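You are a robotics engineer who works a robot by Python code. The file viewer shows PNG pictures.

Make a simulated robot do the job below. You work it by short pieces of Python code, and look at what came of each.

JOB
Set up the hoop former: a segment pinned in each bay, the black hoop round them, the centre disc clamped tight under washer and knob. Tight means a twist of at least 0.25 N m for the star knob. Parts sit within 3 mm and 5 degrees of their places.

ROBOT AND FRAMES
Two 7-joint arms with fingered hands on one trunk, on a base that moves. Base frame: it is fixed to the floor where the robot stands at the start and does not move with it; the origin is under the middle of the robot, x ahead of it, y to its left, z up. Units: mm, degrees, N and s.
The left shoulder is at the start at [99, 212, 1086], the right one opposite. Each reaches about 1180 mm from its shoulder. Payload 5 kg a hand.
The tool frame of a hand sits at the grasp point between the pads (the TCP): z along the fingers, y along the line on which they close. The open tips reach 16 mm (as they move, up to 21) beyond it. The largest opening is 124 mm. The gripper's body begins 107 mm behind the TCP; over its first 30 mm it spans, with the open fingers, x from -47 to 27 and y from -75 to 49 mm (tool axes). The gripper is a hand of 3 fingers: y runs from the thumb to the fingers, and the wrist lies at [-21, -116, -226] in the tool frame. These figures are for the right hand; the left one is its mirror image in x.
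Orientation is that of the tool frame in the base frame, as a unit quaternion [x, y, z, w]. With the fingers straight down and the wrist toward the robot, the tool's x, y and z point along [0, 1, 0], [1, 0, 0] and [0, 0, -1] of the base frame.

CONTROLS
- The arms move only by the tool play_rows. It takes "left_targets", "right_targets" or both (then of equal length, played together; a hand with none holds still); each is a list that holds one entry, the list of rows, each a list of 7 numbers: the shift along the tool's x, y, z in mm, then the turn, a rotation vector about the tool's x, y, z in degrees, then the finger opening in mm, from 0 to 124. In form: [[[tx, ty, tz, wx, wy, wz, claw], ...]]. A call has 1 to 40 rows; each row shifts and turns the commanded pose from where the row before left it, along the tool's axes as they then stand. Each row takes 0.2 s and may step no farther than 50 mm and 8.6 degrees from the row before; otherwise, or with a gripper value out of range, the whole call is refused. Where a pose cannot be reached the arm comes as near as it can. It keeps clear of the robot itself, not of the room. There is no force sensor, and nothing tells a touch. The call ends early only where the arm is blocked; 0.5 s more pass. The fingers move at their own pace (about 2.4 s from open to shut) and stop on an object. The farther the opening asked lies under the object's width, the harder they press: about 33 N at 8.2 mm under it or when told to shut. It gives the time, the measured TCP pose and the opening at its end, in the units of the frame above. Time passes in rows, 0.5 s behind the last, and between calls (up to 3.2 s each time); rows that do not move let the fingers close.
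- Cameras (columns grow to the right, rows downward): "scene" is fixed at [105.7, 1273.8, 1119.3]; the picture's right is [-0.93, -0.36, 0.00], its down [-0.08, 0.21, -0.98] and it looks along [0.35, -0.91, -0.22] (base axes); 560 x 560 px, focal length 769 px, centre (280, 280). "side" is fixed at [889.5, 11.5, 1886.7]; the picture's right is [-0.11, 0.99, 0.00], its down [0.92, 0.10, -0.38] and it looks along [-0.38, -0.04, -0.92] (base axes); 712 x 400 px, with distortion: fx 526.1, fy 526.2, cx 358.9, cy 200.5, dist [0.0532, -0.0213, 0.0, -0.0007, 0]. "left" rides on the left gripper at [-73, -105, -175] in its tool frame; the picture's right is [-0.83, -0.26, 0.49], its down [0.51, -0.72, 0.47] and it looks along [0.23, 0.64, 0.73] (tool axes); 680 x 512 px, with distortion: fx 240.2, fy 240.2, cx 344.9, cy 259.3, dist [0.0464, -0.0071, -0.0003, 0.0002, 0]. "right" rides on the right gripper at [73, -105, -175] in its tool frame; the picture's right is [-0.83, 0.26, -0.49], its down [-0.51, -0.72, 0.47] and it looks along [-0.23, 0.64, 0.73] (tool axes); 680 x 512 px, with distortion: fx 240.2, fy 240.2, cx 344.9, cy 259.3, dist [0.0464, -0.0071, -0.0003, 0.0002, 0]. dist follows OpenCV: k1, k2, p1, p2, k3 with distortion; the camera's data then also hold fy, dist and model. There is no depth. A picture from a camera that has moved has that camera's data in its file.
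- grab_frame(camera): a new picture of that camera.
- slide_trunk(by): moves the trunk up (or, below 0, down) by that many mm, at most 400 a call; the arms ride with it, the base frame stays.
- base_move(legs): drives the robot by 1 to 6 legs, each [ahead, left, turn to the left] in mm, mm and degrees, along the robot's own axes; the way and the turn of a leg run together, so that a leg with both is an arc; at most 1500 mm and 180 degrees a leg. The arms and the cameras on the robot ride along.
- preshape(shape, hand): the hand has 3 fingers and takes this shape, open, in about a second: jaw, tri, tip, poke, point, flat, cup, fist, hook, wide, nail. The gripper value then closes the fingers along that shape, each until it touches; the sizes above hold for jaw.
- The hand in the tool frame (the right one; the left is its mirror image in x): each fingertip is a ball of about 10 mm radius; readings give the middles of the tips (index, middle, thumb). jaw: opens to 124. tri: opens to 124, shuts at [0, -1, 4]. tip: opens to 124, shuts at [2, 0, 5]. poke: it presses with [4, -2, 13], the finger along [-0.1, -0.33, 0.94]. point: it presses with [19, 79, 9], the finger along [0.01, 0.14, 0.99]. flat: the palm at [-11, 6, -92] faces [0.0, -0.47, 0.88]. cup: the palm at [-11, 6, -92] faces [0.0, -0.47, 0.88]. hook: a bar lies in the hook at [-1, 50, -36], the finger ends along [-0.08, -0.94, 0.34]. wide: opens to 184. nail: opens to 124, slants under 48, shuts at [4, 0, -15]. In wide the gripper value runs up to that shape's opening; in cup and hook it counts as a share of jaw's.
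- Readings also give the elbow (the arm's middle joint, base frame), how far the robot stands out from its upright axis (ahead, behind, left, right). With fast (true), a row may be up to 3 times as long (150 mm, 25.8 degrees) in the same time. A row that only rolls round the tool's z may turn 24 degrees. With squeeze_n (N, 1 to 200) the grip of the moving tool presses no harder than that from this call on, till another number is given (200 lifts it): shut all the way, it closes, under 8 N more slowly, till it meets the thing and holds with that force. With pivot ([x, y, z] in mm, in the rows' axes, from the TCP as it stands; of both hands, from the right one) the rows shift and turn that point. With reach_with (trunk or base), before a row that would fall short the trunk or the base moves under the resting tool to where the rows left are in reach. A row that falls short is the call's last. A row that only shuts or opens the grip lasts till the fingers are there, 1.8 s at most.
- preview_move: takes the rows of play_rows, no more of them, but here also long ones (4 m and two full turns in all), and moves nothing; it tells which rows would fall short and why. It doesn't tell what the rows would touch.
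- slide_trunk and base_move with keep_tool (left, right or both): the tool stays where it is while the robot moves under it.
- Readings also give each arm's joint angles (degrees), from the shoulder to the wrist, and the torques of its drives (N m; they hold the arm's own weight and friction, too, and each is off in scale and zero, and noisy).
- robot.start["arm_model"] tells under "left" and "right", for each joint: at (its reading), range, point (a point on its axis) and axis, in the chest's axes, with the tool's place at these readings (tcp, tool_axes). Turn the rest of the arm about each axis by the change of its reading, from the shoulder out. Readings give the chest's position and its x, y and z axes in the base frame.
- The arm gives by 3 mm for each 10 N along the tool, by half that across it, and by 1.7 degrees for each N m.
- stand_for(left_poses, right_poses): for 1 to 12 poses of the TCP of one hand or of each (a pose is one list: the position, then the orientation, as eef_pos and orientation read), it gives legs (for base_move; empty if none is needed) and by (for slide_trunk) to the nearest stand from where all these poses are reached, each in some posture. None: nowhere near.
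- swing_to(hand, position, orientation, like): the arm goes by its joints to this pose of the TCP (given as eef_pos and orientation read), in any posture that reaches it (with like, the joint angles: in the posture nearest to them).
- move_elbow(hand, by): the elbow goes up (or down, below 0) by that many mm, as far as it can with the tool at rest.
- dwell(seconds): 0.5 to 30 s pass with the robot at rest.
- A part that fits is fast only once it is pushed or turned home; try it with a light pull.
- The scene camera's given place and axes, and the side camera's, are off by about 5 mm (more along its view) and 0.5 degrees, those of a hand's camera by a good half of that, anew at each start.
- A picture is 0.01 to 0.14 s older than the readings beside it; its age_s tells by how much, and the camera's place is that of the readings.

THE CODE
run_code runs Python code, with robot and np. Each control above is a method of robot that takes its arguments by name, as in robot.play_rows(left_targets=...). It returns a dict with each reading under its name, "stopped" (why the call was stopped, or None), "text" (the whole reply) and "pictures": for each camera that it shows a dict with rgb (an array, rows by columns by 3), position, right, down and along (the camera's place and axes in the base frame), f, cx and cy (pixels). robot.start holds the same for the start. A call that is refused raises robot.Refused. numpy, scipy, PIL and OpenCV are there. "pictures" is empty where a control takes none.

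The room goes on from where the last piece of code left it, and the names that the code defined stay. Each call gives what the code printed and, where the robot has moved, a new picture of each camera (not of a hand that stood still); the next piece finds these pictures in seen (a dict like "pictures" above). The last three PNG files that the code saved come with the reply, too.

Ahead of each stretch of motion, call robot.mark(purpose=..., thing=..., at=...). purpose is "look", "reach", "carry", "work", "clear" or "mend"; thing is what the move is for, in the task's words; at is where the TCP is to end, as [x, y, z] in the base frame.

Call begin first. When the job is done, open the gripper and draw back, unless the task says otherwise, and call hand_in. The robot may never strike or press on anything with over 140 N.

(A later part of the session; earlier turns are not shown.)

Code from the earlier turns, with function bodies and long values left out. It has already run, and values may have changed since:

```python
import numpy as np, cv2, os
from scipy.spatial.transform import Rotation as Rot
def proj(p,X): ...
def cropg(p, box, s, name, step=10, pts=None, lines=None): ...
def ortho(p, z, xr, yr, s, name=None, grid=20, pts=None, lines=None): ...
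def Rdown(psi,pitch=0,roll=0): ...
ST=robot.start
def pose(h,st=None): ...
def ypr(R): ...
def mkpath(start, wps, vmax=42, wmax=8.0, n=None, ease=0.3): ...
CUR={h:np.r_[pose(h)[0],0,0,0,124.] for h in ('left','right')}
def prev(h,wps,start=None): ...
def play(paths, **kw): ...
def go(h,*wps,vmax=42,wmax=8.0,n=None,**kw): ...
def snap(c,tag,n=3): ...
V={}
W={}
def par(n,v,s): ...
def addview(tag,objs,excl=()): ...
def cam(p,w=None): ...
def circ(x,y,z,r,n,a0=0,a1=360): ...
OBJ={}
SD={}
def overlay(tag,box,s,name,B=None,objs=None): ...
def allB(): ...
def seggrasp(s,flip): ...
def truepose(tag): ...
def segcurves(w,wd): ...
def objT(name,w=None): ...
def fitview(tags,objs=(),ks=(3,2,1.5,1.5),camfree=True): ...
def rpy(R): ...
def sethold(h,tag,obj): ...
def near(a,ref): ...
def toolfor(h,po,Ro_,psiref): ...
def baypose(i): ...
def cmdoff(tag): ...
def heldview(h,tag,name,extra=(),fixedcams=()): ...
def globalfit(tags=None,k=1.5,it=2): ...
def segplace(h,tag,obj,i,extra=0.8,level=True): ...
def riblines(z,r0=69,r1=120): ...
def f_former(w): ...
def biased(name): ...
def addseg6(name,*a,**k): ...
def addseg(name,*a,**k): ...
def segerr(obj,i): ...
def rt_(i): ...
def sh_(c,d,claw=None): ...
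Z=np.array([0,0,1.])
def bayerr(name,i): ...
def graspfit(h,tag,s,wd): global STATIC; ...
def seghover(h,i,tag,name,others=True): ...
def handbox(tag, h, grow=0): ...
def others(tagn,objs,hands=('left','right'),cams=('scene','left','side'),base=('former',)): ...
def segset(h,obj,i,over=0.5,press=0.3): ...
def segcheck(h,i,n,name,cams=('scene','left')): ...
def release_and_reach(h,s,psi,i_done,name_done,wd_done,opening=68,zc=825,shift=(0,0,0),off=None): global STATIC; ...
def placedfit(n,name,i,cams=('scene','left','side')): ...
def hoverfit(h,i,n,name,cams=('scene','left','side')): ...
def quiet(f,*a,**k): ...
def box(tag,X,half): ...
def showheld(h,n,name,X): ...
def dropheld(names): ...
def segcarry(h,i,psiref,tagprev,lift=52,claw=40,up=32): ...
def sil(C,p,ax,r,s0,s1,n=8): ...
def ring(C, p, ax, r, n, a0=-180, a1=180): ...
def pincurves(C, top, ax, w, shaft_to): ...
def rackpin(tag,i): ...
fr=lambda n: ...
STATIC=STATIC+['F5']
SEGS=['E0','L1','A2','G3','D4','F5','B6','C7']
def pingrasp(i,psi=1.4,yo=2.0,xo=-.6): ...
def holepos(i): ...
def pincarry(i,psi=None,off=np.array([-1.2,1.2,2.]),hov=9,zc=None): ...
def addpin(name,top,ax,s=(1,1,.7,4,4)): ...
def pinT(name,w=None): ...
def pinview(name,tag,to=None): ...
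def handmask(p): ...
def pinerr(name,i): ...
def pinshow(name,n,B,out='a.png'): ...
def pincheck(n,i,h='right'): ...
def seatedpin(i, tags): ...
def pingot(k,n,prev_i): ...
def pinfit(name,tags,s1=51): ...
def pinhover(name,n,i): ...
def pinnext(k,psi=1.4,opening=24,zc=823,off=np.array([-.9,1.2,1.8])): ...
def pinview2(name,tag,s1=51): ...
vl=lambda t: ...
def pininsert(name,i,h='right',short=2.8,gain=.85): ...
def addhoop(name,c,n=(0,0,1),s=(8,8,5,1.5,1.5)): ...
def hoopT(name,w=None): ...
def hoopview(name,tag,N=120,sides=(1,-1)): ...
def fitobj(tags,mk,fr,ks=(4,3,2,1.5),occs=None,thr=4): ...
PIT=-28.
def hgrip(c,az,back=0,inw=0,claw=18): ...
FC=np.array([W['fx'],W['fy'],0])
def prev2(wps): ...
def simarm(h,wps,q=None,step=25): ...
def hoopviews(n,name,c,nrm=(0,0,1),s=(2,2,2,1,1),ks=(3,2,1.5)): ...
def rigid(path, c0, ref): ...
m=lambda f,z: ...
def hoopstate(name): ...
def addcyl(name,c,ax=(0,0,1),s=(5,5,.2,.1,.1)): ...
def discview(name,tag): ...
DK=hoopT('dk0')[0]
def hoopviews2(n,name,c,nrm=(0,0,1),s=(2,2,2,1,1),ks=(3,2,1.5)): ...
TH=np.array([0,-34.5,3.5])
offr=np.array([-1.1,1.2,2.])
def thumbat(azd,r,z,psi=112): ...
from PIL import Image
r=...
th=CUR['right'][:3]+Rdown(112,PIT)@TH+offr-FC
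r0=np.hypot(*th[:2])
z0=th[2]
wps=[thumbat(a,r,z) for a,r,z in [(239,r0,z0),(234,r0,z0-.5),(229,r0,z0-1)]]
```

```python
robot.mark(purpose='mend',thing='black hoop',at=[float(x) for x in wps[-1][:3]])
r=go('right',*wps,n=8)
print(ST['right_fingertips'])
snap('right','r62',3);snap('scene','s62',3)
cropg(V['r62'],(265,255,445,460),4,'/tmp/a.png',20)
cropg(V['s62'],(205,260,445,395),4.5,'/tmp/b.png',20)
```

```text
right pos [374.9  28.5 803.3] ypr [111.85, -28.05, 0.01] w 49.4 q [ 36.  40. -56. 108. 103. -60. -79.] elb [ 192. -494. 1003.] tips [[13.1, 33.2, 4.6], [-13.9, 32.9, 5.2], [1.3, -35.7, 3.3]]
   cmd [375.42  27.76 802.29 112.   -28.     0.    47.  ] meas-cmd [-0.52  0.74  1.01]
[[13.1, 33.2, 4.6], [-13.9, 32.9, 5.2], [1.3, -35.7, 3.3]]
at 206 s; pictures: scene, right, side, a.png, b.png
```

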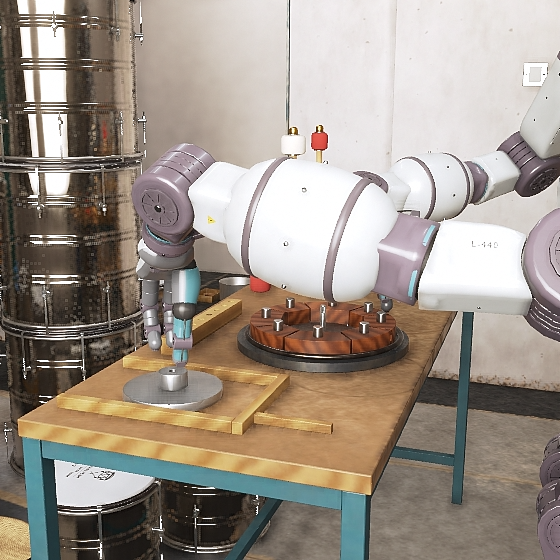

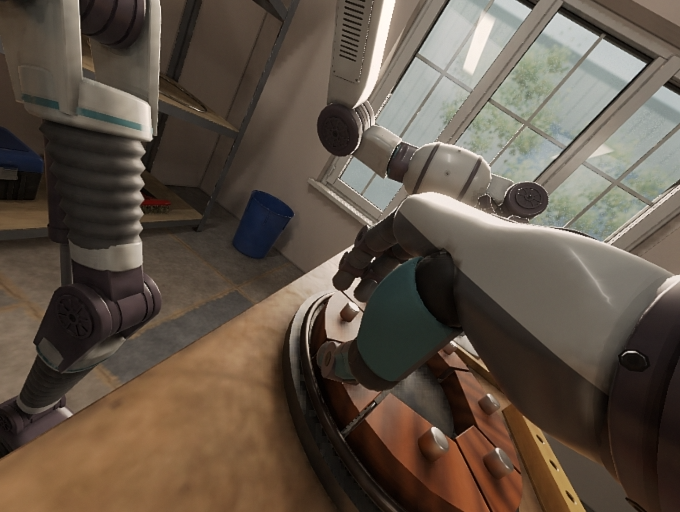

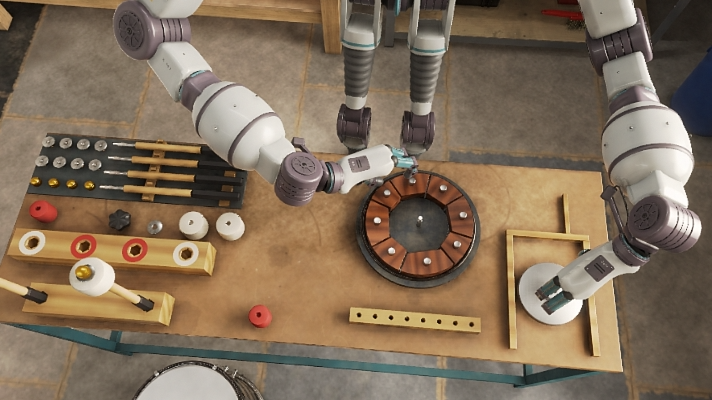

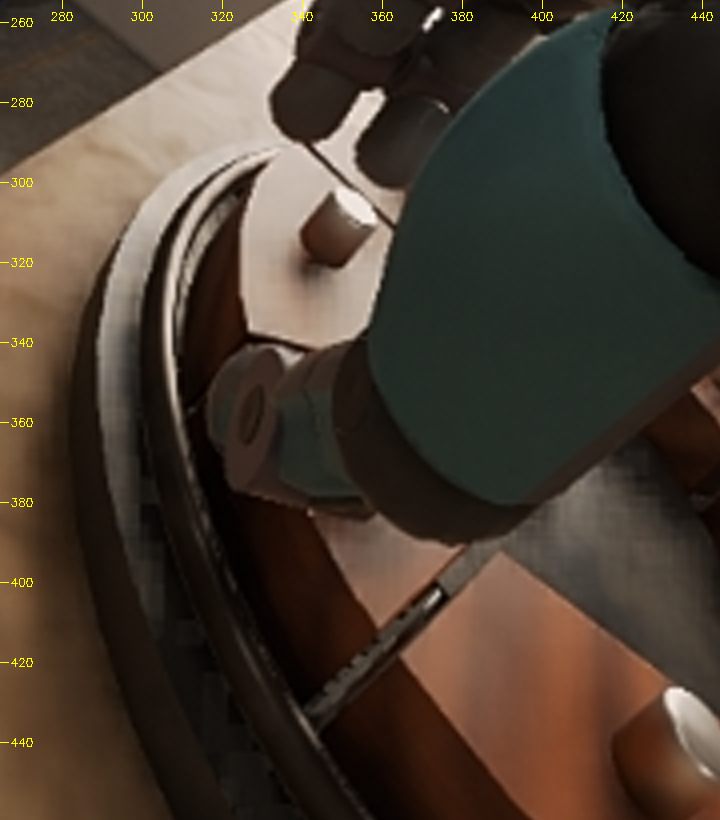

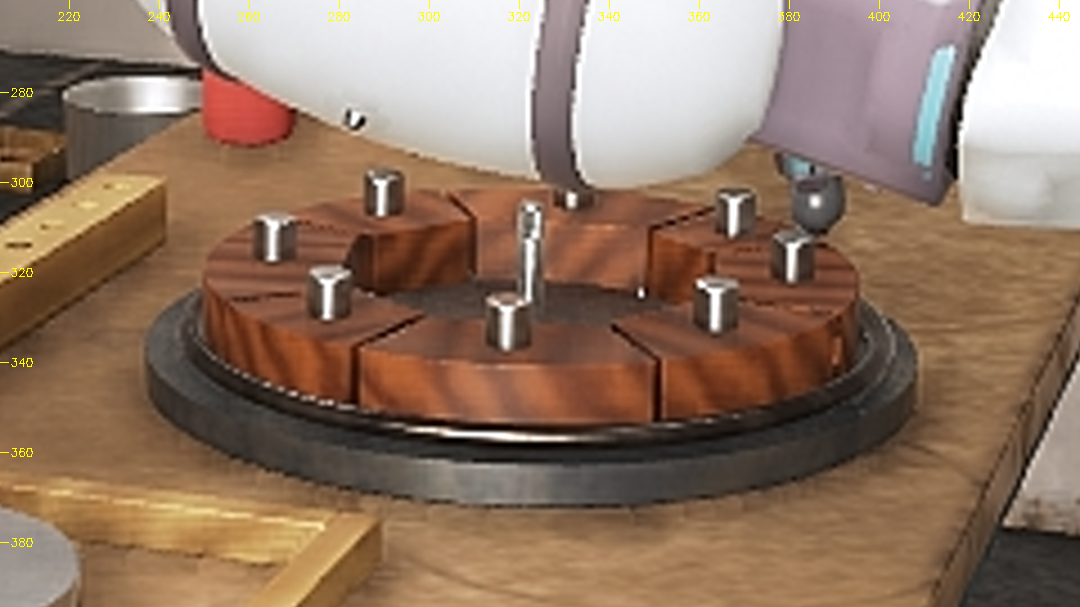

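```python
B=hoopviews2('63','hp7',FC+Z*750.6)
tags=['left63','right63','scene63','side63']
for t in tags[2:]: V[t]['objs']=['former']+SEGS
for t in tags[:2]: V[t]['objs']=list(STATIC)
quiet(fitview,tags,SEGS)
for i,s in enumerate(SEGS): bayerr(s,int(s[1]))
o1=overlay('right63',(265,255,545,512),3,None,objs=SEGS+[hoopview('hp7','right63',120)])
o2=overlay('side63',(345,155,495,300),5.3,None,objs=SEGS+[hoopview('hp7','side63',120)])
Image.fromarray(o1).save('/tmp/a.png');Image.fromarray(o2).save('/tmp/b.png')
```

```text
[('left63', 30, 0.31), ('right63', 101, 0.49), ('scene63', 149, 0.5), ('side63', 207, 0.33)]
hoop centre - former [ -0.71  -2.35 750.78] tilt [-0.09  0.58]
z [750.99 750.31 749.75 749.47 749.54 749.94 750.57 751.25 751.8  752.08 752.01 751.61]
gap [ 1.52  0.43 -0.18 -0.14  0.54  1.67  2.94  4.01  4.59  4.55  3.89  2.78]
E0 radial -1.01 tangential -0.56 yaw -0.10
L1 radial -0.83 tangential -0.42 yaw -0.64
A2 radial -0.62 tangential 0.48 yaw -0.55
G3 radial -0.51 tangential 0.18 yaw 0.46
D4 radial -0.82 tangential -0.16 yaw 0.70
F5 radial -0.18 tangential 0.17 yaw -0.35
B6 radial -1.05 tangential 0.41 yaw -0.24
C7 radial -0.36 tangential -0.25 yaw -0.65
at 206 s; pictures: a.png, b.png
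```

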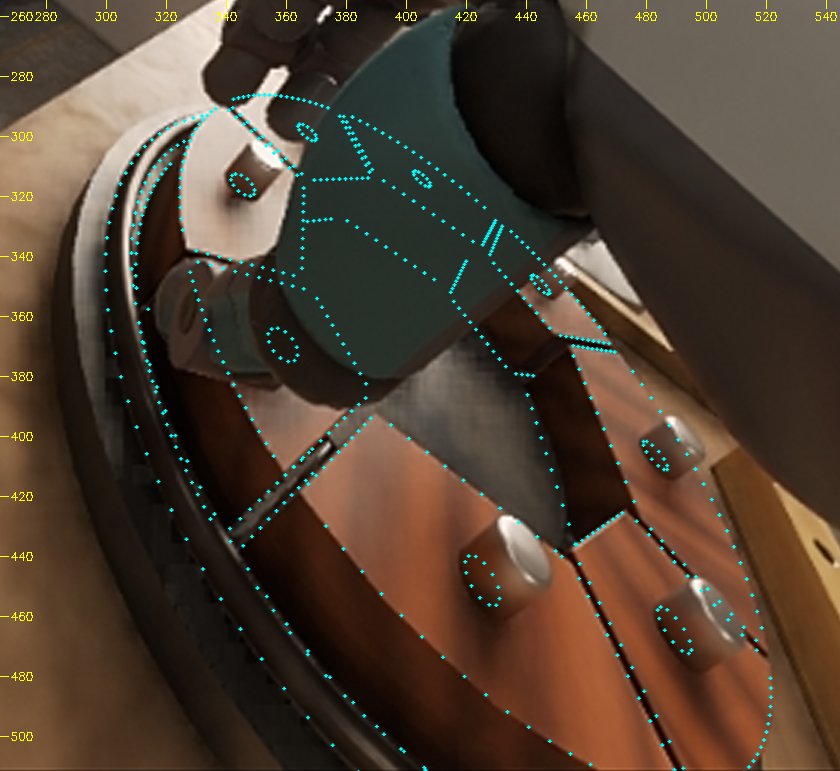

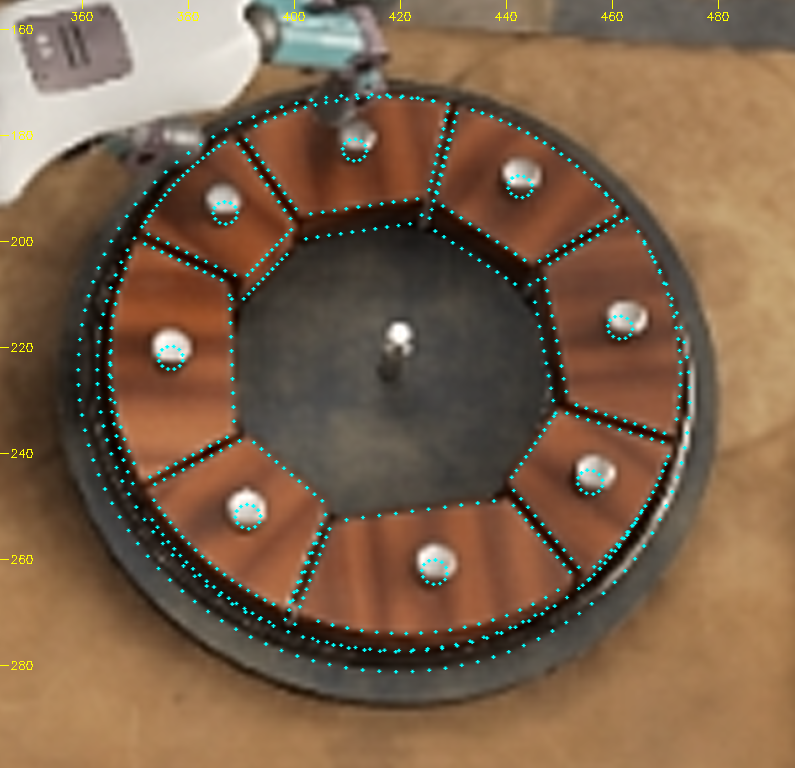

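```python
for tg in [tags,['right63'],['side63'],['scene63'],['left63']]:
    addhoop('hp8',FC+np.array([-.5,-2,750.6]),(0,0,1),(3,3,.05,.01,.01))
    for i in range(5): W[f'hp8.{i}']=0
    B=fitobj(tg,lambda t:hoopview('hp8',t,240),lambda k:k.startswith('hp8.'),ks=(2,1.5,1.2),occs=STATIC)
    print(tg,hoopT('hp8')[0]-FC,SD.get('hp8.0'),SD.get('hp8.1'))
print({k:round(v,2) for k,v in W.items() if '.' not in k})
```

```text
[('left63', 39, 0.24), ('right63', 130, 0.37), ('scene63', 254, 0.33), ('side63', 309, 0.33)]
['left63', 'right63', 'scene63', 'side63'] [ -0.91  -2.15 750.57] 0.07489718944518907 0.06948304100572858
[('right63', 133, 0.43)]
['right63'] [ -1.54  -1.34 750.6 ] 0.12405794935699352 0.14340681411216408
[('side63', 305, 0.32)]
['side63'] [ -0.93  -2.57 750.59] 0.13669118459076307 0.1475676926405745
[('scene63', 255, 0.3)]
['scene63'] [ -0.46  -1.84 750.6 ] 0.15114380590370077 0.3024359350994957
[('left63', 38, 0.1)]
['left63'] [ -1.7   -2.08 750.6 ] 0.4186718565483417 0.1349502835755625
{'fx': np.float64(469.75), 'fy': np.float64(99.59), 'fa': np.float64(-165.05), 'zt': np.float64(730.52), 'ph': np.float64(16.0), 'Rp': np.float64(143.05), 'rh': np.float64(97.13), 'rc': np.float64(4.74), 'sh': np.float64(28.21), 'Ro': np.float64(121.87), 'ri': np.float64(70.22), 'g': np.float64(2.34), 'sc': np.float64(5.21), 'tx0': np.float64(293.15), 'tx1': np.float64(751.87), 'ty1': np.float64(522.38), 'ta': np.float64(1.54), 'hbx': np.float64(-0.01), 'hby': np.float64(0.99), 'sbx': np.float64(-0.33), 'sby': np.float64(0.96), 'pz': np.float64(790.07), 'pr': np.float64(7.77), 'phh': np.float64(16.4), 'psr': np.float64(3.96), 'pL': 40.0, 'rkz': 759.0, 'hR': np.float64(128.08), 'hr': np.float64(4.1), 'dR': np.float64(68.41), 'dh': np.float64(13.25), 'bR': np.float64(19.84),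 'bh': np.float64(35.51), 'dhr': np.float64(5.3)}
at 206 s; pictures: none, as the robot has not moved
```

```python
snap('side','d64',8);V['d64']['cam']='side';addview('d64',['former','table'])
q=cam('d64');q['rgb']=V['d64']['rgb']
cropg(V['d64'],(90,180,250,280),6.5,'/tmp/a.png',10)
ortho(q,731,(440,660),(-660,-340),3.2,'/tmp/b.png',20)
print(ST['left_fingertips'])
```

```text
[[-11.5, 37.5, 4.7], [12.1, 38.6, 5.4], [-0.1, -40.3, 4.3]]
at 206 s; pictures: a.png, b.png
```

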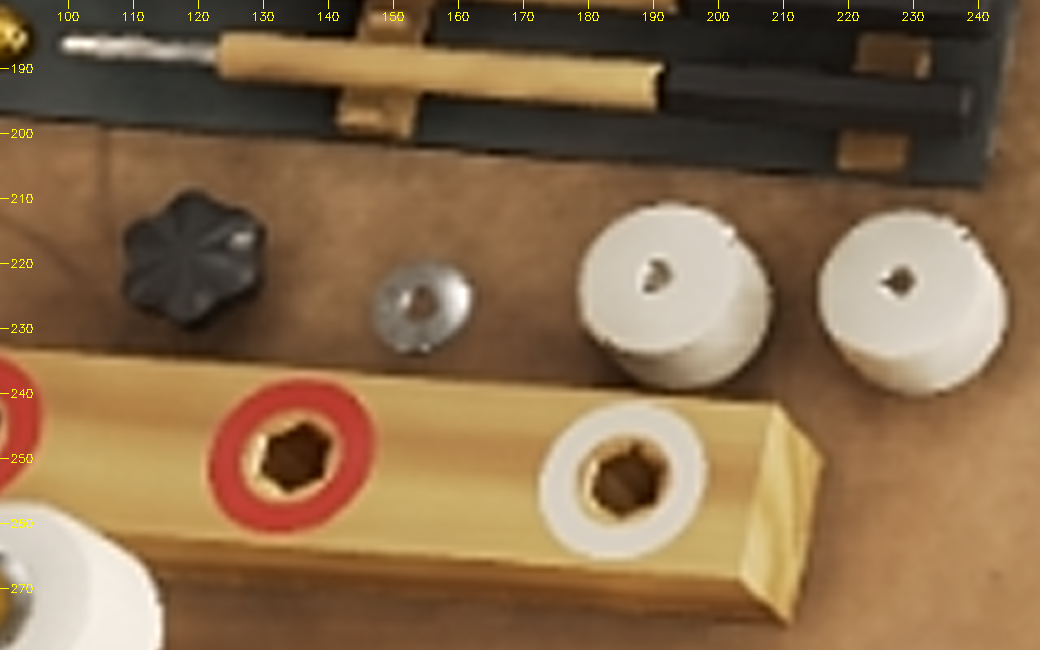

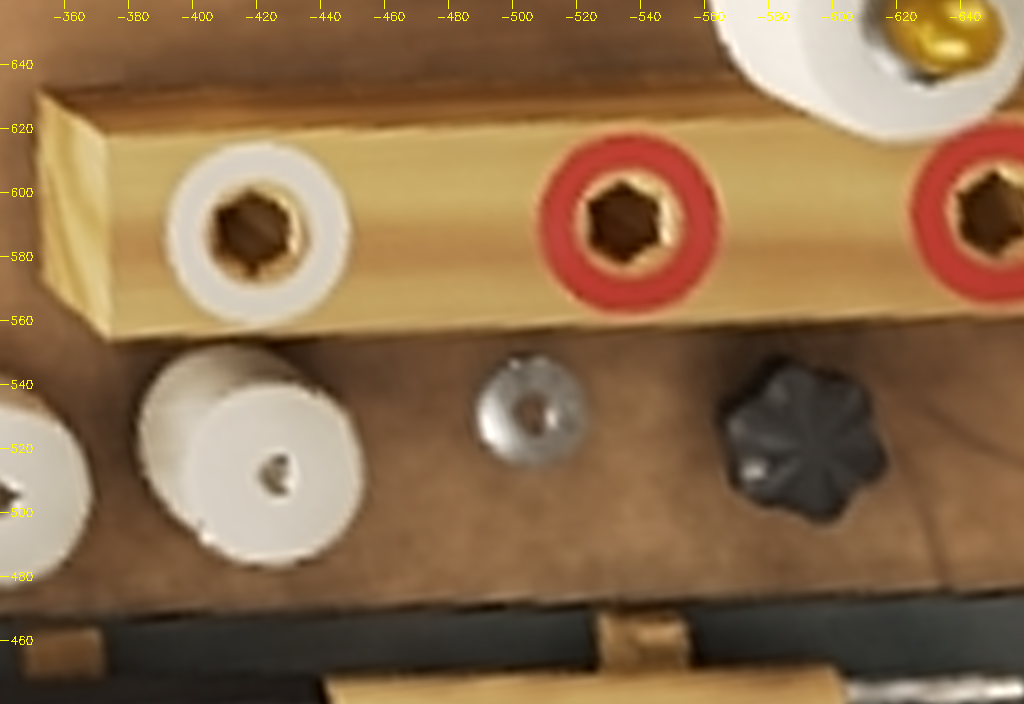

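```python
print(DK)
t='left63'
print(cmdoff(t))
addcyl('dk2',np.r_[DK[:2],W['zt']])
B=fitobj([t,'side63','scene63'],lambda t:discview('dk2',t),lambda k:k.startswith('dk2.'),ks=(3,2,1.5),occs=STATIC)
print(hoopT('dk2'))
addcyl('dk3',np.r_[DK[:2],W['zt']])
B=fitobj([t],lambda t:discview('dk3',t),lambda k:k.startswith('dk3.'),ks=(3,2,1.5),occs=STATIC)
print(hoopT('dk3'))
p,R=truepose(t);print('disc in tool',R.T@(hoopT('dk3')[0]-p))
overlay(t,(280,240,460,420),5,'/tmp/a.png',objs=[discview('dk3',t)])
for psi in (90,60,45,-90,-120):
    print(psi, prev('right',[[375,10,870,112,-20,0,60],[450,-250,900,(112+psi)/2,-10,0,90],[525,-500,860,psi,0,0,124],[531,-506,745,psi,0,0,46]]))
```

```text
[592.16 396.76 730.74]
[ 0.45  1.66  2.52  0.08 -0.11  0.28]
[('left63', 78, 0.25), ('side63', 55, 0.23), ('scene63', 125, 0.3)]
(array([592.33, 396.42, 730.72]), array([ 0., -0.,  1.]))
[('left63', 78, 0.24)]
(array([592.51, 396.4 , 730.61]), array([0., 0., 1.]))
disc in tool [-0.79  0.87 71.91]
90 {'stopped': None, 'text': 'every row is in reach\nright fingertips at the last pose, as now bent (base frame): [[516.0, -473.0, 741.0], [542.0, -473.0, 741.0], [527.0, -542.0, 743.0]]', 'every row is in reach': '', 'right fingertips at the last pose, as now bent (base frame)': [[516.0, -473.0, 741.0], [542.0, -473.0, 741.0], [527.0, -542.0, 743.0]], 'pictures': {}}
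60 {'stopped': None, 'text': 'every row is in reach\nright fingertips at the last pose, as now bent (base frame): [[534.0, -471.0, 741.0], [557.0, -484.0, 741.0], [509.0, -536.0, 743.0]]', 'every row is in reach': '', 'right fingertips at the last pose, as now bent (base frame)': [[534.0, -471.0, 741.0], [557.0, -484.0, 741.0], [509.0, -536.0, 743.0]], 'pictures': {}}
45 {'stopped': None, 'text': 'every row is in reach\nright fingertips at the last pose, as now bent (base frame): [[543.0, -473.0, 741.0], [562.0, -492.0, 741.0], [502.0, -530.0, 743.0]]', 'every row is in reach': '', 'right fingertips at the last pose, as now bent (base frame)': [[543.0, -473.0, 741.0], [562.0, -492.0, 741.0], [502.0, -530.0, 743.0]], 'pictures': {}}
-90 {'stopped': None, 'text': 'every row is in reach\nright fingertips at the last pose, as now bent (base frame): [[542.0, -539.0, 741.0], [516.0, -539.0, 741.0], [531.0, -470.0, 743.0]]', 'every row is in reach': '', 'right fingertips at the last pose, as now bent (base frame)': [[542.0, -539.0, 741.0], [516.0, -539.0, 741.0], [531.0, -470.0, 743.0]], 'pictures': {}}
-120 {'stopped': None, 'text': 'every row is in reach\nright fingertips at the last pose, as now bent (base frame): [[524.0, -541.0, 741.0], [501.0, -528.0, 741.0], [549.0, -475.0, 743.0]]', 'every row is in reach': '', 'right fingertips at the last pose, as now bent (base frame)': [[524.0, -541.0, 741.0], [501.0, -528.0, 741.0], [549.0, -475.0, 743.0]], 'pictures': {}}
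at 206 s; pictures: scene, side, a.png
```

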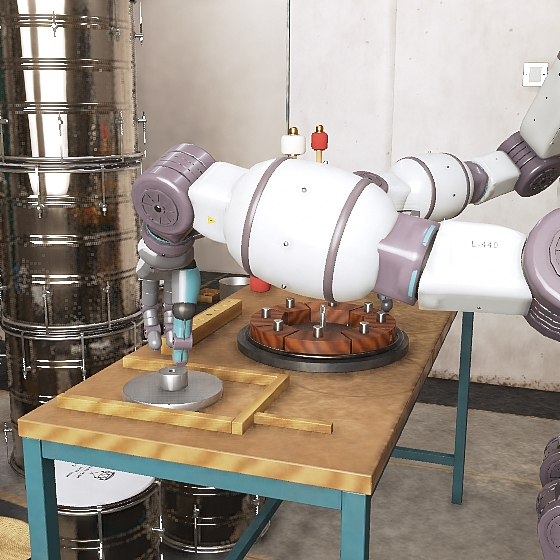

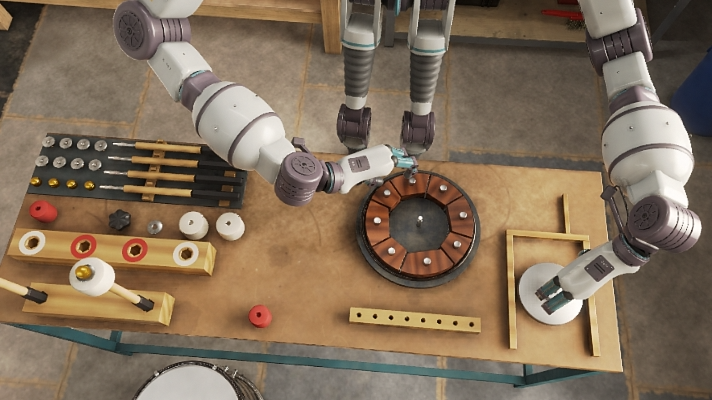

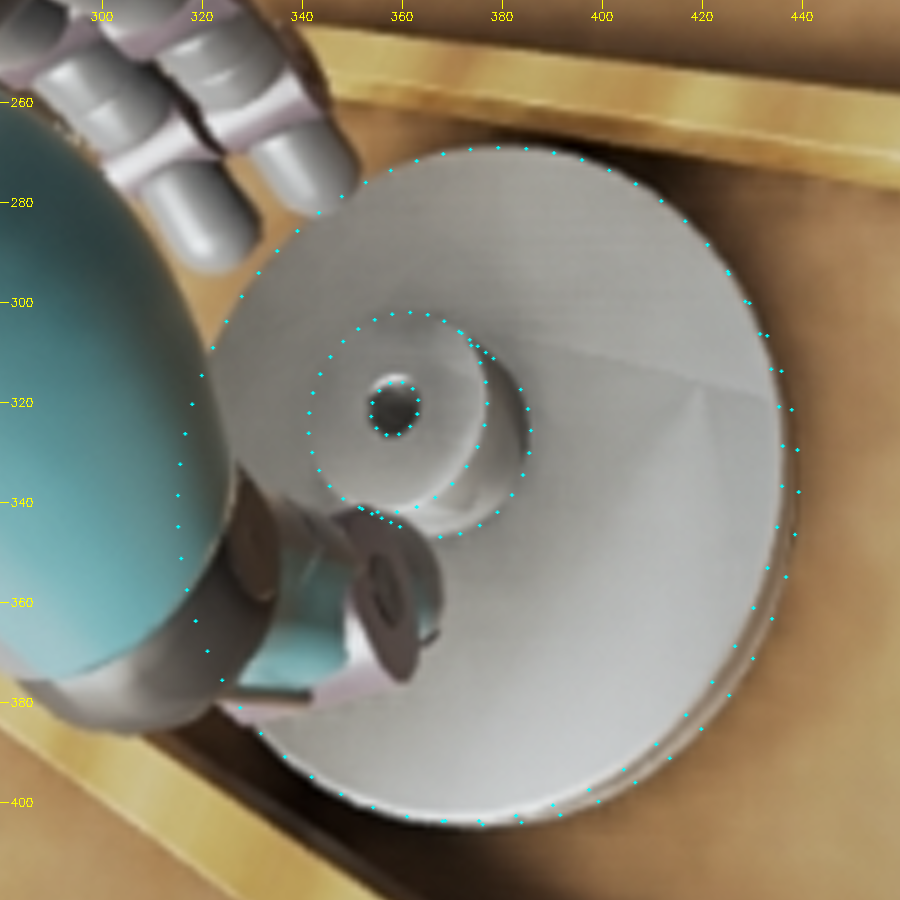

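```python
gL=np.array([590.7,395.2,759.5,-45,0,0,58])
pr=mkpath(CUR['right'],[[374,22,838,112,-26,0,47],[400,-90,880,108,-18,0,60],[490,-380,890,88,-4,0,100],[528,-503,850,78,0,0,124]],vmax=44)
pl=mkpath(CUR['left'],[sh_(gL,Z*20),gL],n=7)
pl=np.r_[pl,[sh_(gL,0,45),sh_(gL,0,30),sh_(gL,0,15)]]
print(len(pr),len(pl))
robot.mark(purpose='reach',thing='centre disc',at=[float(x) for x in gL[:3]])
r=play({'left':pl,'right':pr},squeeze_n=45)
```

```text
16 10
left pos [591.5 395.9 759.9] ypr [-44.97, -0.15, 0.06] w 28.6 q [ 16.  32.   4.  94.  59. -73. -48.] elb [ 82. 465. 950.] tips [[-12.8, 26.0, 5.4], [14.4, 23.9, 3.8], [-0.2, -25.2, 3.0]]
   cmd [590.7 395.2 759.5 -45.    0.    0.   15. ] meas-cmd [0.8 0.7 0.4]
right pos [ 526.8 -502.5  851.3] ypr [77.94, -0.11, 0.01] w 114.3 q [ 37.  75. -44.  90. 115. -61. -83.] elb [ 109. -670. 1231.] tips [[12.2, 67.6, 5.2], [-11.8, 69.8, 5.2], [0.0, -70.2, 3.0]]
   cmd [ 528. -503.  850.   78.   -0.    0.  124.] meas-cmd [-1.2  0.5  1.3]
at 210 s; pictures: scene, right, left, side
```

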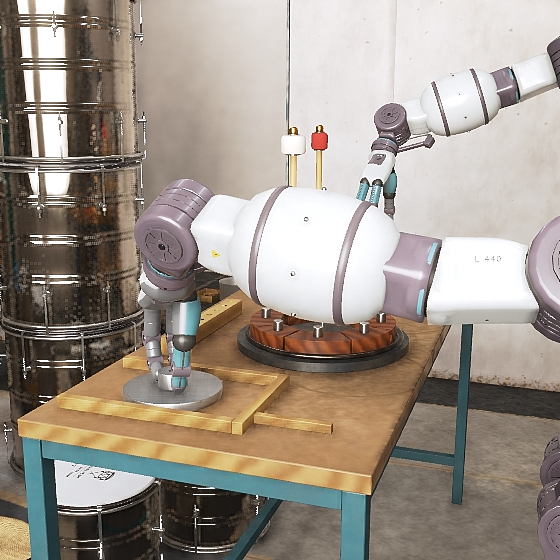

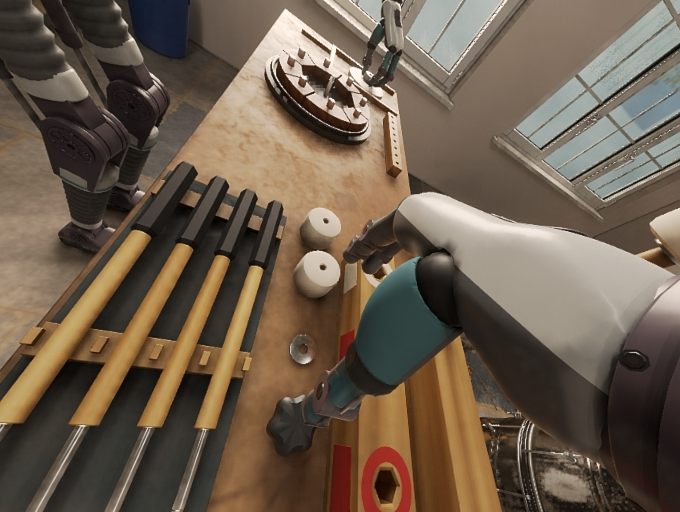

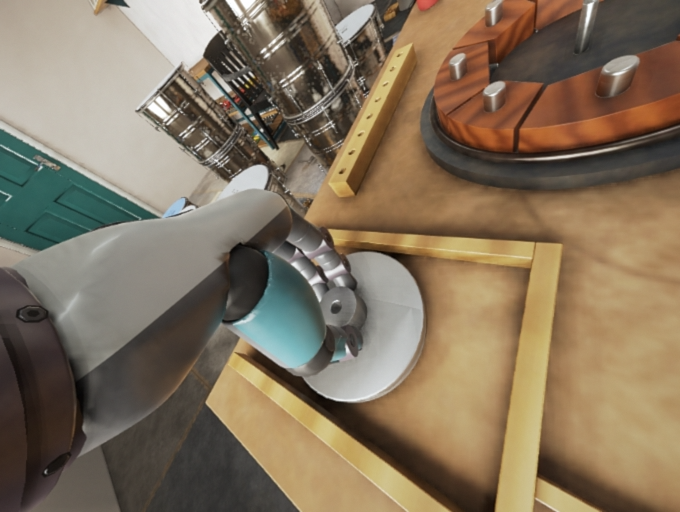

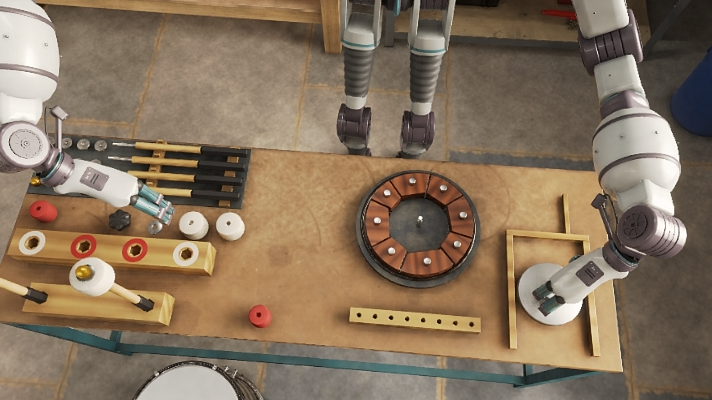

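```python
def lview(n,h='left'):
    t=h+n;snap(h,t);addview(t,STATIC);return t
t=lview('65');quiet(fitview,[t]);print(cmdoff(t))
addcyl('dk4',np.r_[DK[:2],W['zt']],s=(4,4,1,1,1))
B=fitobj([t],lambda t:discview('dk4',t),lambda k:k.startswith('dk4.'),ks=(3,2,1.5),occs=STATIC)
c,n=hoopT('dk4');p,R=truepose(t);print(c,np.degrees(n[:2]),'disc in tool',R.T@(c-p))
d=c-CUR['left'][:3];print(d)
hv=np.r_[FC[:2]-d[:2],814-d[2],-45,0,0,15];print(hv)
wps=[sh_(CUR['left'],Z*22),sh_(CUR['left'],np.array([-12,-30,70])),sh_(hv,np.array([50,120,12])),hv]
print(prev('left',wps)['text'])
robot.mark(purpose='carry',thing='centre disc',at=[float(x) for x in hv[:3]])
r=go('left',*wps,vmax=30)
```

```text
[ 0.95  1.82  1.45  0.14 -0.16  0.08]
[('left65', 65, 0.13)]
[592.9  395.77 731.02] [0.24 0.17] disc in tool [-0.05  1.68 29.94]
[  2.2    0.57 -28.48]
[467.55  99.03 842.48 -45.     0.     0.    15.  ]
every row is in reach
left fingertips at the last pose, as now bent (base frame): [[475.0, 73.0, 838.0], [494.0, 93.0, 839.0], [449.0, 117.0, 840.0]]
left pos [465.7 100.5 843.1] ypr [-44.82, 0.11, 0.04] w 28.1 q [  9.  19. -14. 128.  31. -82. -17.] elb [ 27. 359. 897.] tips [[-12.3, 25.7, 5.0], [12.9, 24.3, 5.1], [0.2, -26.4, 3.3]]
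   cmd [467.55  99.03 842.48 -45.     0.     0.    15.  ] meas-cmd [-1.85  1.47  0.62]
at 217 s; pictures: scene, left, side
```

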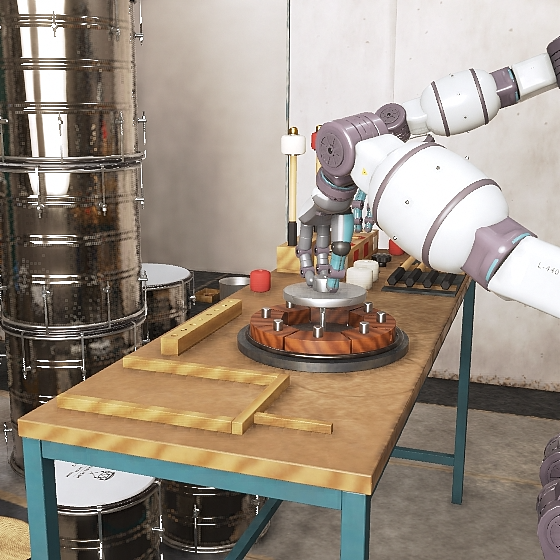

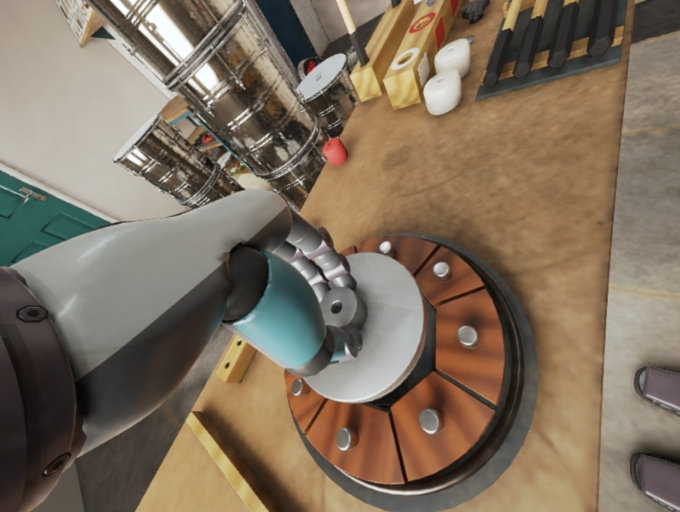

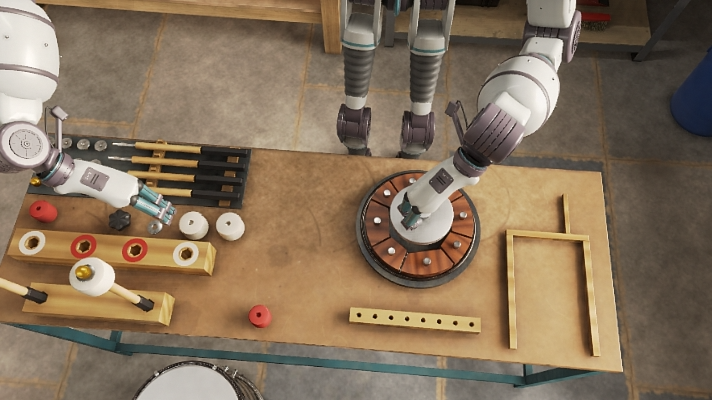

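```python
def discfit(n,c0,name):
    t=lview(n);tg=others(n,SEGS,cams=('scene','side'))
    ex=[]
    for tt in [t]+tg:
        q=cam(tt);X=np.r_[circ(c0[0],c0[1],c0[2]-1,W['dR']+4,24)[0],circ(c0[0],c0[1],c0[2]+15,W['dR']+4,24)[0]]
        V[tt]['ex0']=list(V[tt]['excl']);V[tt]['excl']=V[tt]['ex0']+[cv2.convexHull(proj(q,X).astype(np.float32)).reshape(-1,2)]
    fitview([t]+tg)
    for tt in [t]+tg:V[tt]['excl']=V[tt]['ex0']
    print(cmdoff(t))
    for tags_ in ([t],tg,[t]+tg):
        addcyl(name,c0,s=(4,4,3,2,2))
        for i in range(5): W[f'{name}.{i}']=0
        B=fitobj(tags_,lambda t:discview(name,t),lambda k:k.startswith(name+'.'),ks=(4,3,2,1.5),occs=STATIC)
        c,nn=hoopT(name);p,R=truepose(t);print(tags_,'disc-FC',c-FC,'tilt',np.degrees(nn[:2]),'in tool',R.T@(c-p),[round(SD.get(f'{name}.{i}',9),2) for i in range(5)])
    return t,tg
t,tg=discfit('66',np.r_[FC[:2]+[-1.5,.5],813.5],'dk5')
overlay(t,(270,220,550,512),3.3,'/tmp/a.png',objs=[discview('dk5',t),'former']+SEGS+[hoopview('hp8',t,120)])
overlay(tg[0],(265,260,385,350),8,'/tmp/b.png',objs=[discview('dk5',tg[0])])
```

```text
left66 [('former', 81, 0.24), ('table', 52, 0.22), ('L1', 76, 0.24), ('A2', 46, 0.32), ('G3', 10, 0.34), ('E0', 73, 0.31), ('B6', 33, 0.3), ('C7', 53, 0.28), ('F5', 6, 0.09)]
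scene66 [('former', 88, 0.13), ('E0', 65, 0.38), ('L1', 66, 0.44), ('A2', 73, 0.27), ('G3', 66, 0.34), ('D4', 63, 0.34), ('F5', 48, 0.19), ('B6', 16, 0.16), ('C7', 57, 0.31)]
side66 [('former', 115, 0.1), ('E0', 20, 0.11), ('A2', 27, 0.16), ('G3', 66, 0.15), ('D4', 73, 0.16), ('F5', 75, 0.19), ('B6', 57, 0.16), ('C7', 39, 0.23)]
[-0.64  1.45 -0.12  0.21  0.13  0.16]
[('left66', 65, 0.17)]
['left66'] disc-FC [ -1.96   0.19 812.36] tilt [ 0.34 -0.91] in tool [ 0.04  1.18 30.  ] [np.float64(0.26), np.float64(0.23), np.float64(0.68), np.float64(0.52), np.float64(0.55)]
[('scene66', 76, 0.16), ('side66', 55, 0.2)]
['scene66', 'side66'] disc-FC [ -2.18   0.39 812.52] tilt [ 0.57 -0.87] in tool [ 0.03  0.88 29.85] [np.float64(0.26), np.float64(0.31), np.float64(0.18), np.float64(0.2), np.float64(0.2)]
[('left66', 66, 0.16), ('scene66', 76, 0.15), ('side66', 56, 0.15)]
['left66', 'scene66', 'side66'] disc-FC [ -2.09   0.21 812.45] tilt [ 0.54 -0.89] in tool [-0.04  1.07 29.91] [np.float64(0.13), np.float64(0.12), np.float64(0.15), np.float64(0.16), np.float64(0.18)]
at 219 s; pictures: a.png, b.png
```

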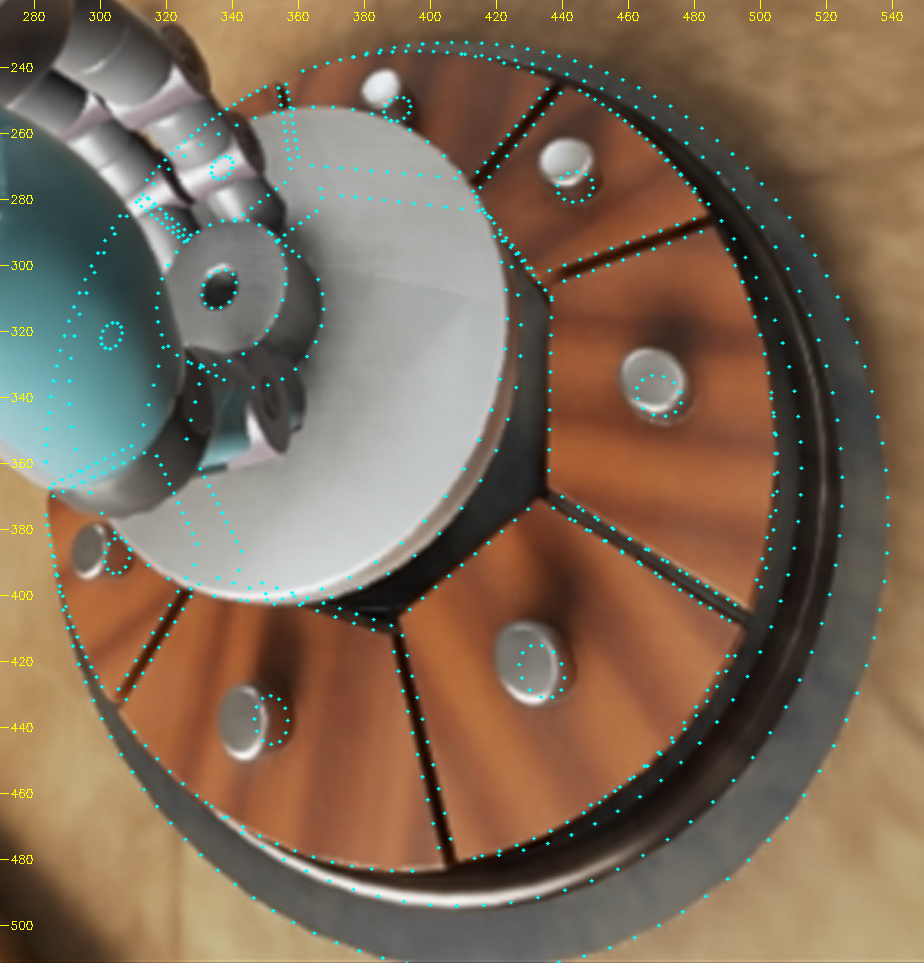

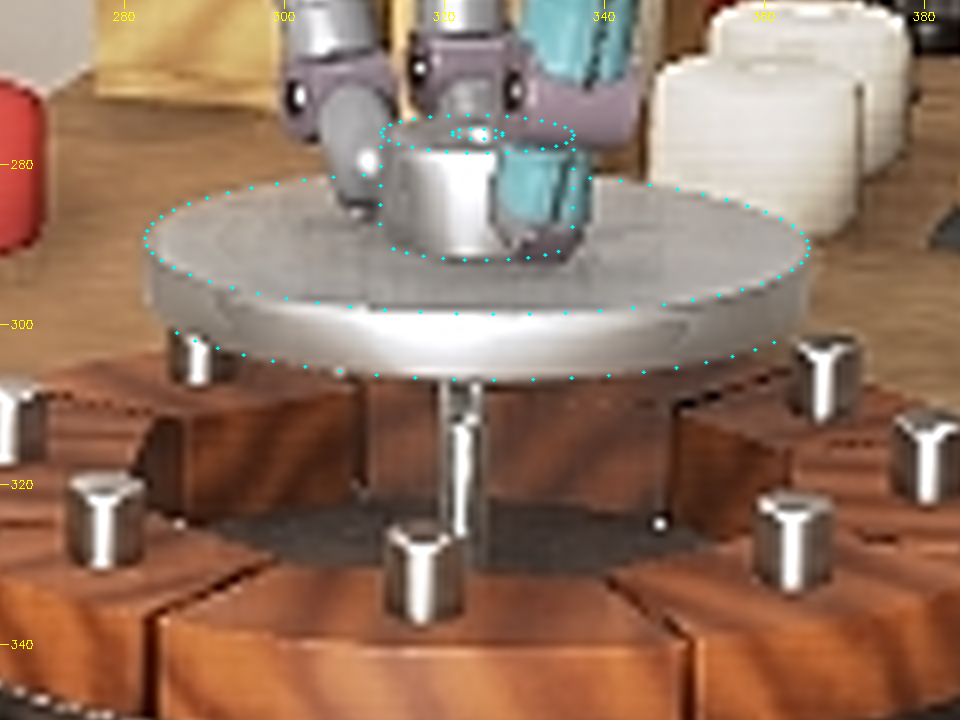

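```python
# stud from earlier pictures
def studview(tag):
    nm='stud@'+tag;C=cam(tag)['position']
    def f(w):
        p=np.array([w['st.x'],w['st.y'],0.])
        return sil(C,p,Z,w['st.r'],757,795,12)+[ring(C,p+Z*w['st.z'],Z,w['st.r']-.3,8,-70,70)]
    OBJ[nm]=dict(f=f,names=['st.x','st.y','st.r','st.z'],occ=lambda w:[]);return nm
par('st.x',FC[0],2);par('st.y',FC[1],2);par('st.r',4.3,1);par('st.z',799,3)
B=fitobj(['left63','scene63','side63'],studview,lambda k:k.startswith('st.'),ks=(3,2,1.5),occs=STATIC)
print([round(W[k],2) for k in ('st.x','st.y','st.r','st.z')],FC)
def moveobj(h,c,n,ct,nt=Z):
    # command that takes the held thing (point c, axis n) to (ct, nt)
    cur=CUR[h];R0=Rdown(*cur[3:6]);ax=np.cross(n,nt);dR=Rot.from_rotvec(ax/max(np.linalg.norm(ax),1e-9)*np.arcsin(min(1,np.linalg.norm(ax)))).as_matrix()
    e=ypr(dR@R0);e[0]=near(e[0],cur[3]);return np.r_[ct+dR@(cur[:3]-c),e,cur[6]]
c,nn=hoopT('dk5');q=moveobj('left',c,nn,FC+Z*803.0);print(q)
robot.mark(purpose='carry',thing='centre disc',at=[float(q[0]),float(q[1]),float(q[2]-52.5)])
r=go('left',q,n=3)
t,tg=discfit('67',FC+Z*803,'dk6')
```

```text
[('scene63', 14, 0.41), ('side63', 32, 0.21)]
[np.float64(470.58), np.float64(99.39), np.float64(4.38), np.float64(801.55)] [469.75  99.59   0.  ]
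[469.36  99.29 833.04 -45.    -1.01  -0.25  15.  ]
left pos [468.5  99.1 834. ] ypr [-45.08, -1.02, 0.07] w 28.1 q [  8.  19. -14. 127.  32. -80. -18.] elb [ 20. 362. 897.] tips [[-12.3, 25.7, 5.0], [12.9, 24.3, 5.1], [0.2, -26.4, 3.3]]
   cmd [469.36  99.29 833.04 -45.    -1.01  -0.25  15.  ] meas-cmd [-0.86 -0.19  0.96]
left67 [('former', 75, 0.24), ('table', 52, 0.46), ('L1', 75, 0.22), ('A2', 47, 0.32), ('G3', 14, 0.47), ('E0', 69, 0.36), ('B6', 36, 0.29), ('C7', 53, 0.24), ('F5', 8, 0.09)]
scene67 [('former', 88, 0.13), ('E0', 65, 0.38), ('L1', 67, 0.54), ('A2', 73, 0.29), ('G3', 66, 0.35), ('D4', 63, 0.36), ('F5', 26, 0.18), ('B6', 5, 1.08), ('C7', 44, 0.28)]
side67 [('former', 115, 0.1), ('E0', 24, 0.11), ('A2', 26, 0.15), ('G3', 62, 0.15), ('D4', 74, 0.16), ('F5', 75, 0.19), ('B6', 55, 0.15), ('C7', 40, 0.23)]
[-0.97  1.2   0.16  0.13  0.09  0.35]
[('left67', 67, 0.16)]
['left67'] disc-FC [ -0.17  -0.29 803.04] tilt [-0.16  0.04] in tool [-0.06  1.18 30.18] [np.float64(0.26), np.float64(0.23), np.float64(0.67), np.float64(0.51), np.float64(0.54)]
[('scene67', 76, 0.2), ('side67', 50, 0.16)]
['scene67', 'side67'] disc-FC [ -0.24  -0.03 803.31] tilt [-0.01 -0.15] in tool [ 0.08  0.96 29.91] [np.float64(0.27), np.float64(0.32), np.float64(0.19), np.float64(0.22), np.float64(0.2)]
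[('left67', 66, 0.17), ('scene67', 76, 0.18), ('side67', 50, 0.18)]
['left67', 'scene67', 'side67'] disc-FC [ -0.28  -0.21 803.26] tilt [-0.06 -0.12] in tool [-0.07  1.06 29.96] [np.float64(0.13), np.float64(0.13), np.float64(0.16), np.float64(0.17), np.float64(0.19)]
at 221 s; pictures: scene, left, side
```

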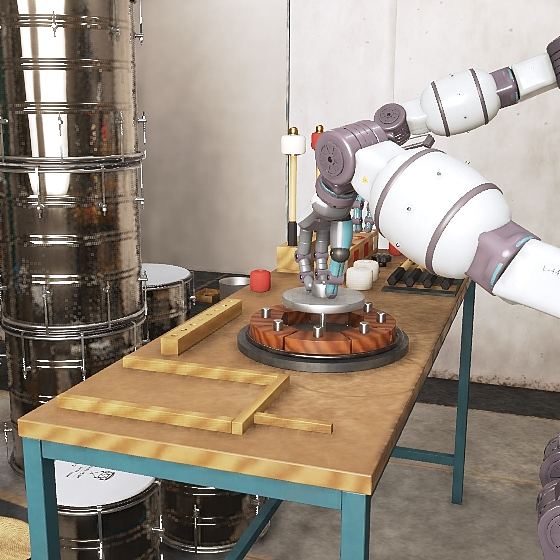

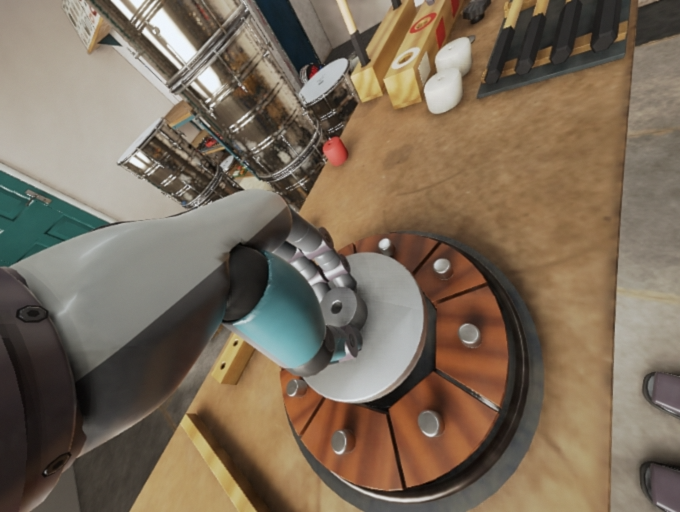

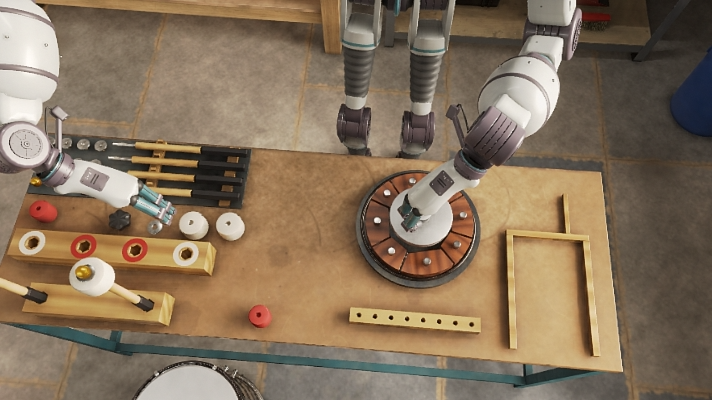

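```python
q0=sh_(CUR['left'],np.array([0.35,0.2,0]))
robot.mark(purpose='carry',thing='centre disc',at=[float(q0[0]),float(q0[1]),float(q0[2]-53.5)])
for dz,n in ((10,3),(35,5),(54,4)):
    r=go('left',sh_(q0,-Z*dz),n=n)
    lag=pose('left')[0][2]-CUR['left'][2]
    if lag>2.6: print('held up',dz,lag);break
t,tg=discfit('68',FC+Z*(803.2-dz),'dk7')
overlay(t,(270,220,550,512),3.3,'/tmp/a.png',objs=[discview('dk7',t)])
overlay(tg[0],(245,270,405,370),6,'/tmp/b.png',objs=[discview('dk7',tg[0])])
```

```text
left pos [468.6 100.4 822.7] ypr [-44.97, -0.87, 0.01] w 28.1 q [  7.  19. -14. 126.  32. -78. -19.] elb [ 16. 360. 897.] tips [[-12.3, 25.7, 5.0], [12.5, 24.5, 4.8], [0.2, -26.4, 3.3]]
   cmd [469.71  99.49 823.04 -45.    -1.01  -0.25  15.  ] meas-cmd [-1.11  0.91 -0.34]
left pos [468.9 101.1 797.3] ypr [-44.97, -0.87, 0.01] w 28.3 q [  6.  19. -14. 124.  31. -75. -20.] elb [  8. 364. 896.] tips [[-12.3, 25.7, 5.0], [12.5, 24.5, 4.8], [0.2, -26.4, 3.3]]
   cmd [469.71  99.49 798.04 -45.    -1.01  -0.25  15.  ] meas-cmd [-0.81  1.61 -0.74]
left pos [469.9 100.5 780.4] ypr [-44.97, -0.87, 0.01] w 28.3 q [  6.  19. -14. 122.  31. -73. -22.] elb [ -2. 358. 898.] tips [[-12.3, 25.7, 5.0], [12.5, 24.5, 4.8], [0.2, -26.4, 3.3]]
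   cmd [469.71  99.49 779.04 -45.    -1.01  -0.25  15.  ] meas-cmd [0.19 1.01 1.36]
left68 [('former', 59, 0.23), ('table', 43, 0.59), ('L1', 57, 0.23), ('A2', 39, 0.45), ('G3', 27, 0.43), ('E0', 60, 0.48), ('B6', 54, 0.29), ('C7', 47, 0.37), ('F5', 14, 0.17)]
scene68 [('former', 88, 0.14), ('E0', 65, 0.37), ('L1', 39, 0.49), ('A2', 18, 0.69), ('G3', 42, 0.38), ('D4', 64, 0.3), ('F5', 34, 0.24), ('B6', 16, 0.13), ('C7', 56, 0.25)]
side68 [('former', 114, 0.1), ('E0', 30, 0.1), ('A2', 22, 0.1), ('G3', 59, 0.15), ('D4', 63, 0.23), ('F5', 63, 0.23), ('B6', 55, 0.15), ('C7', 47, 0.21)]
[-0.45  1.3   2.02  0.15  0.16  0.34]
[('left68', 49, 0.29)]
['left68'] disc-FC [  1.01   0.05 750.25] tilt [-0.09 -0.66] in tool [ 0.2   1.41 30.83] [np.float64(0.33), np.float64(0.27), np.float64(0.76), np.float64(0.6), np.float64(0.61)]
[('scene68', 23, 0.15), ('side68', 38, 0.17)]
['scene68', 'side68'] disc-FC [ -0.05   0.3  749.94] tilt [-0.54  1.06] in tool [-0.37  0.48 31.13] [np.float64(0.35), np.float64(0.39), np.float64(0.54), np.float64(0.71), np.float64(0.43)]
[('left68', 46, 0.28), ('scene68', 23, 0.33), ('side68', 39, 0.28)]
['left68', 'scene68', 'side68'] disc-FC [  0.57   0.11 750.89] tilt [ 0.14 -0.51] in tool [-0.07  1.06 30.18] [np.float64(0.21), np.float64(0.19), np.float64(0.35), np.float64(0.42), np.float64(0.27)]
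at 226 s; pictures: scene, left, side, a.png, b.png
```

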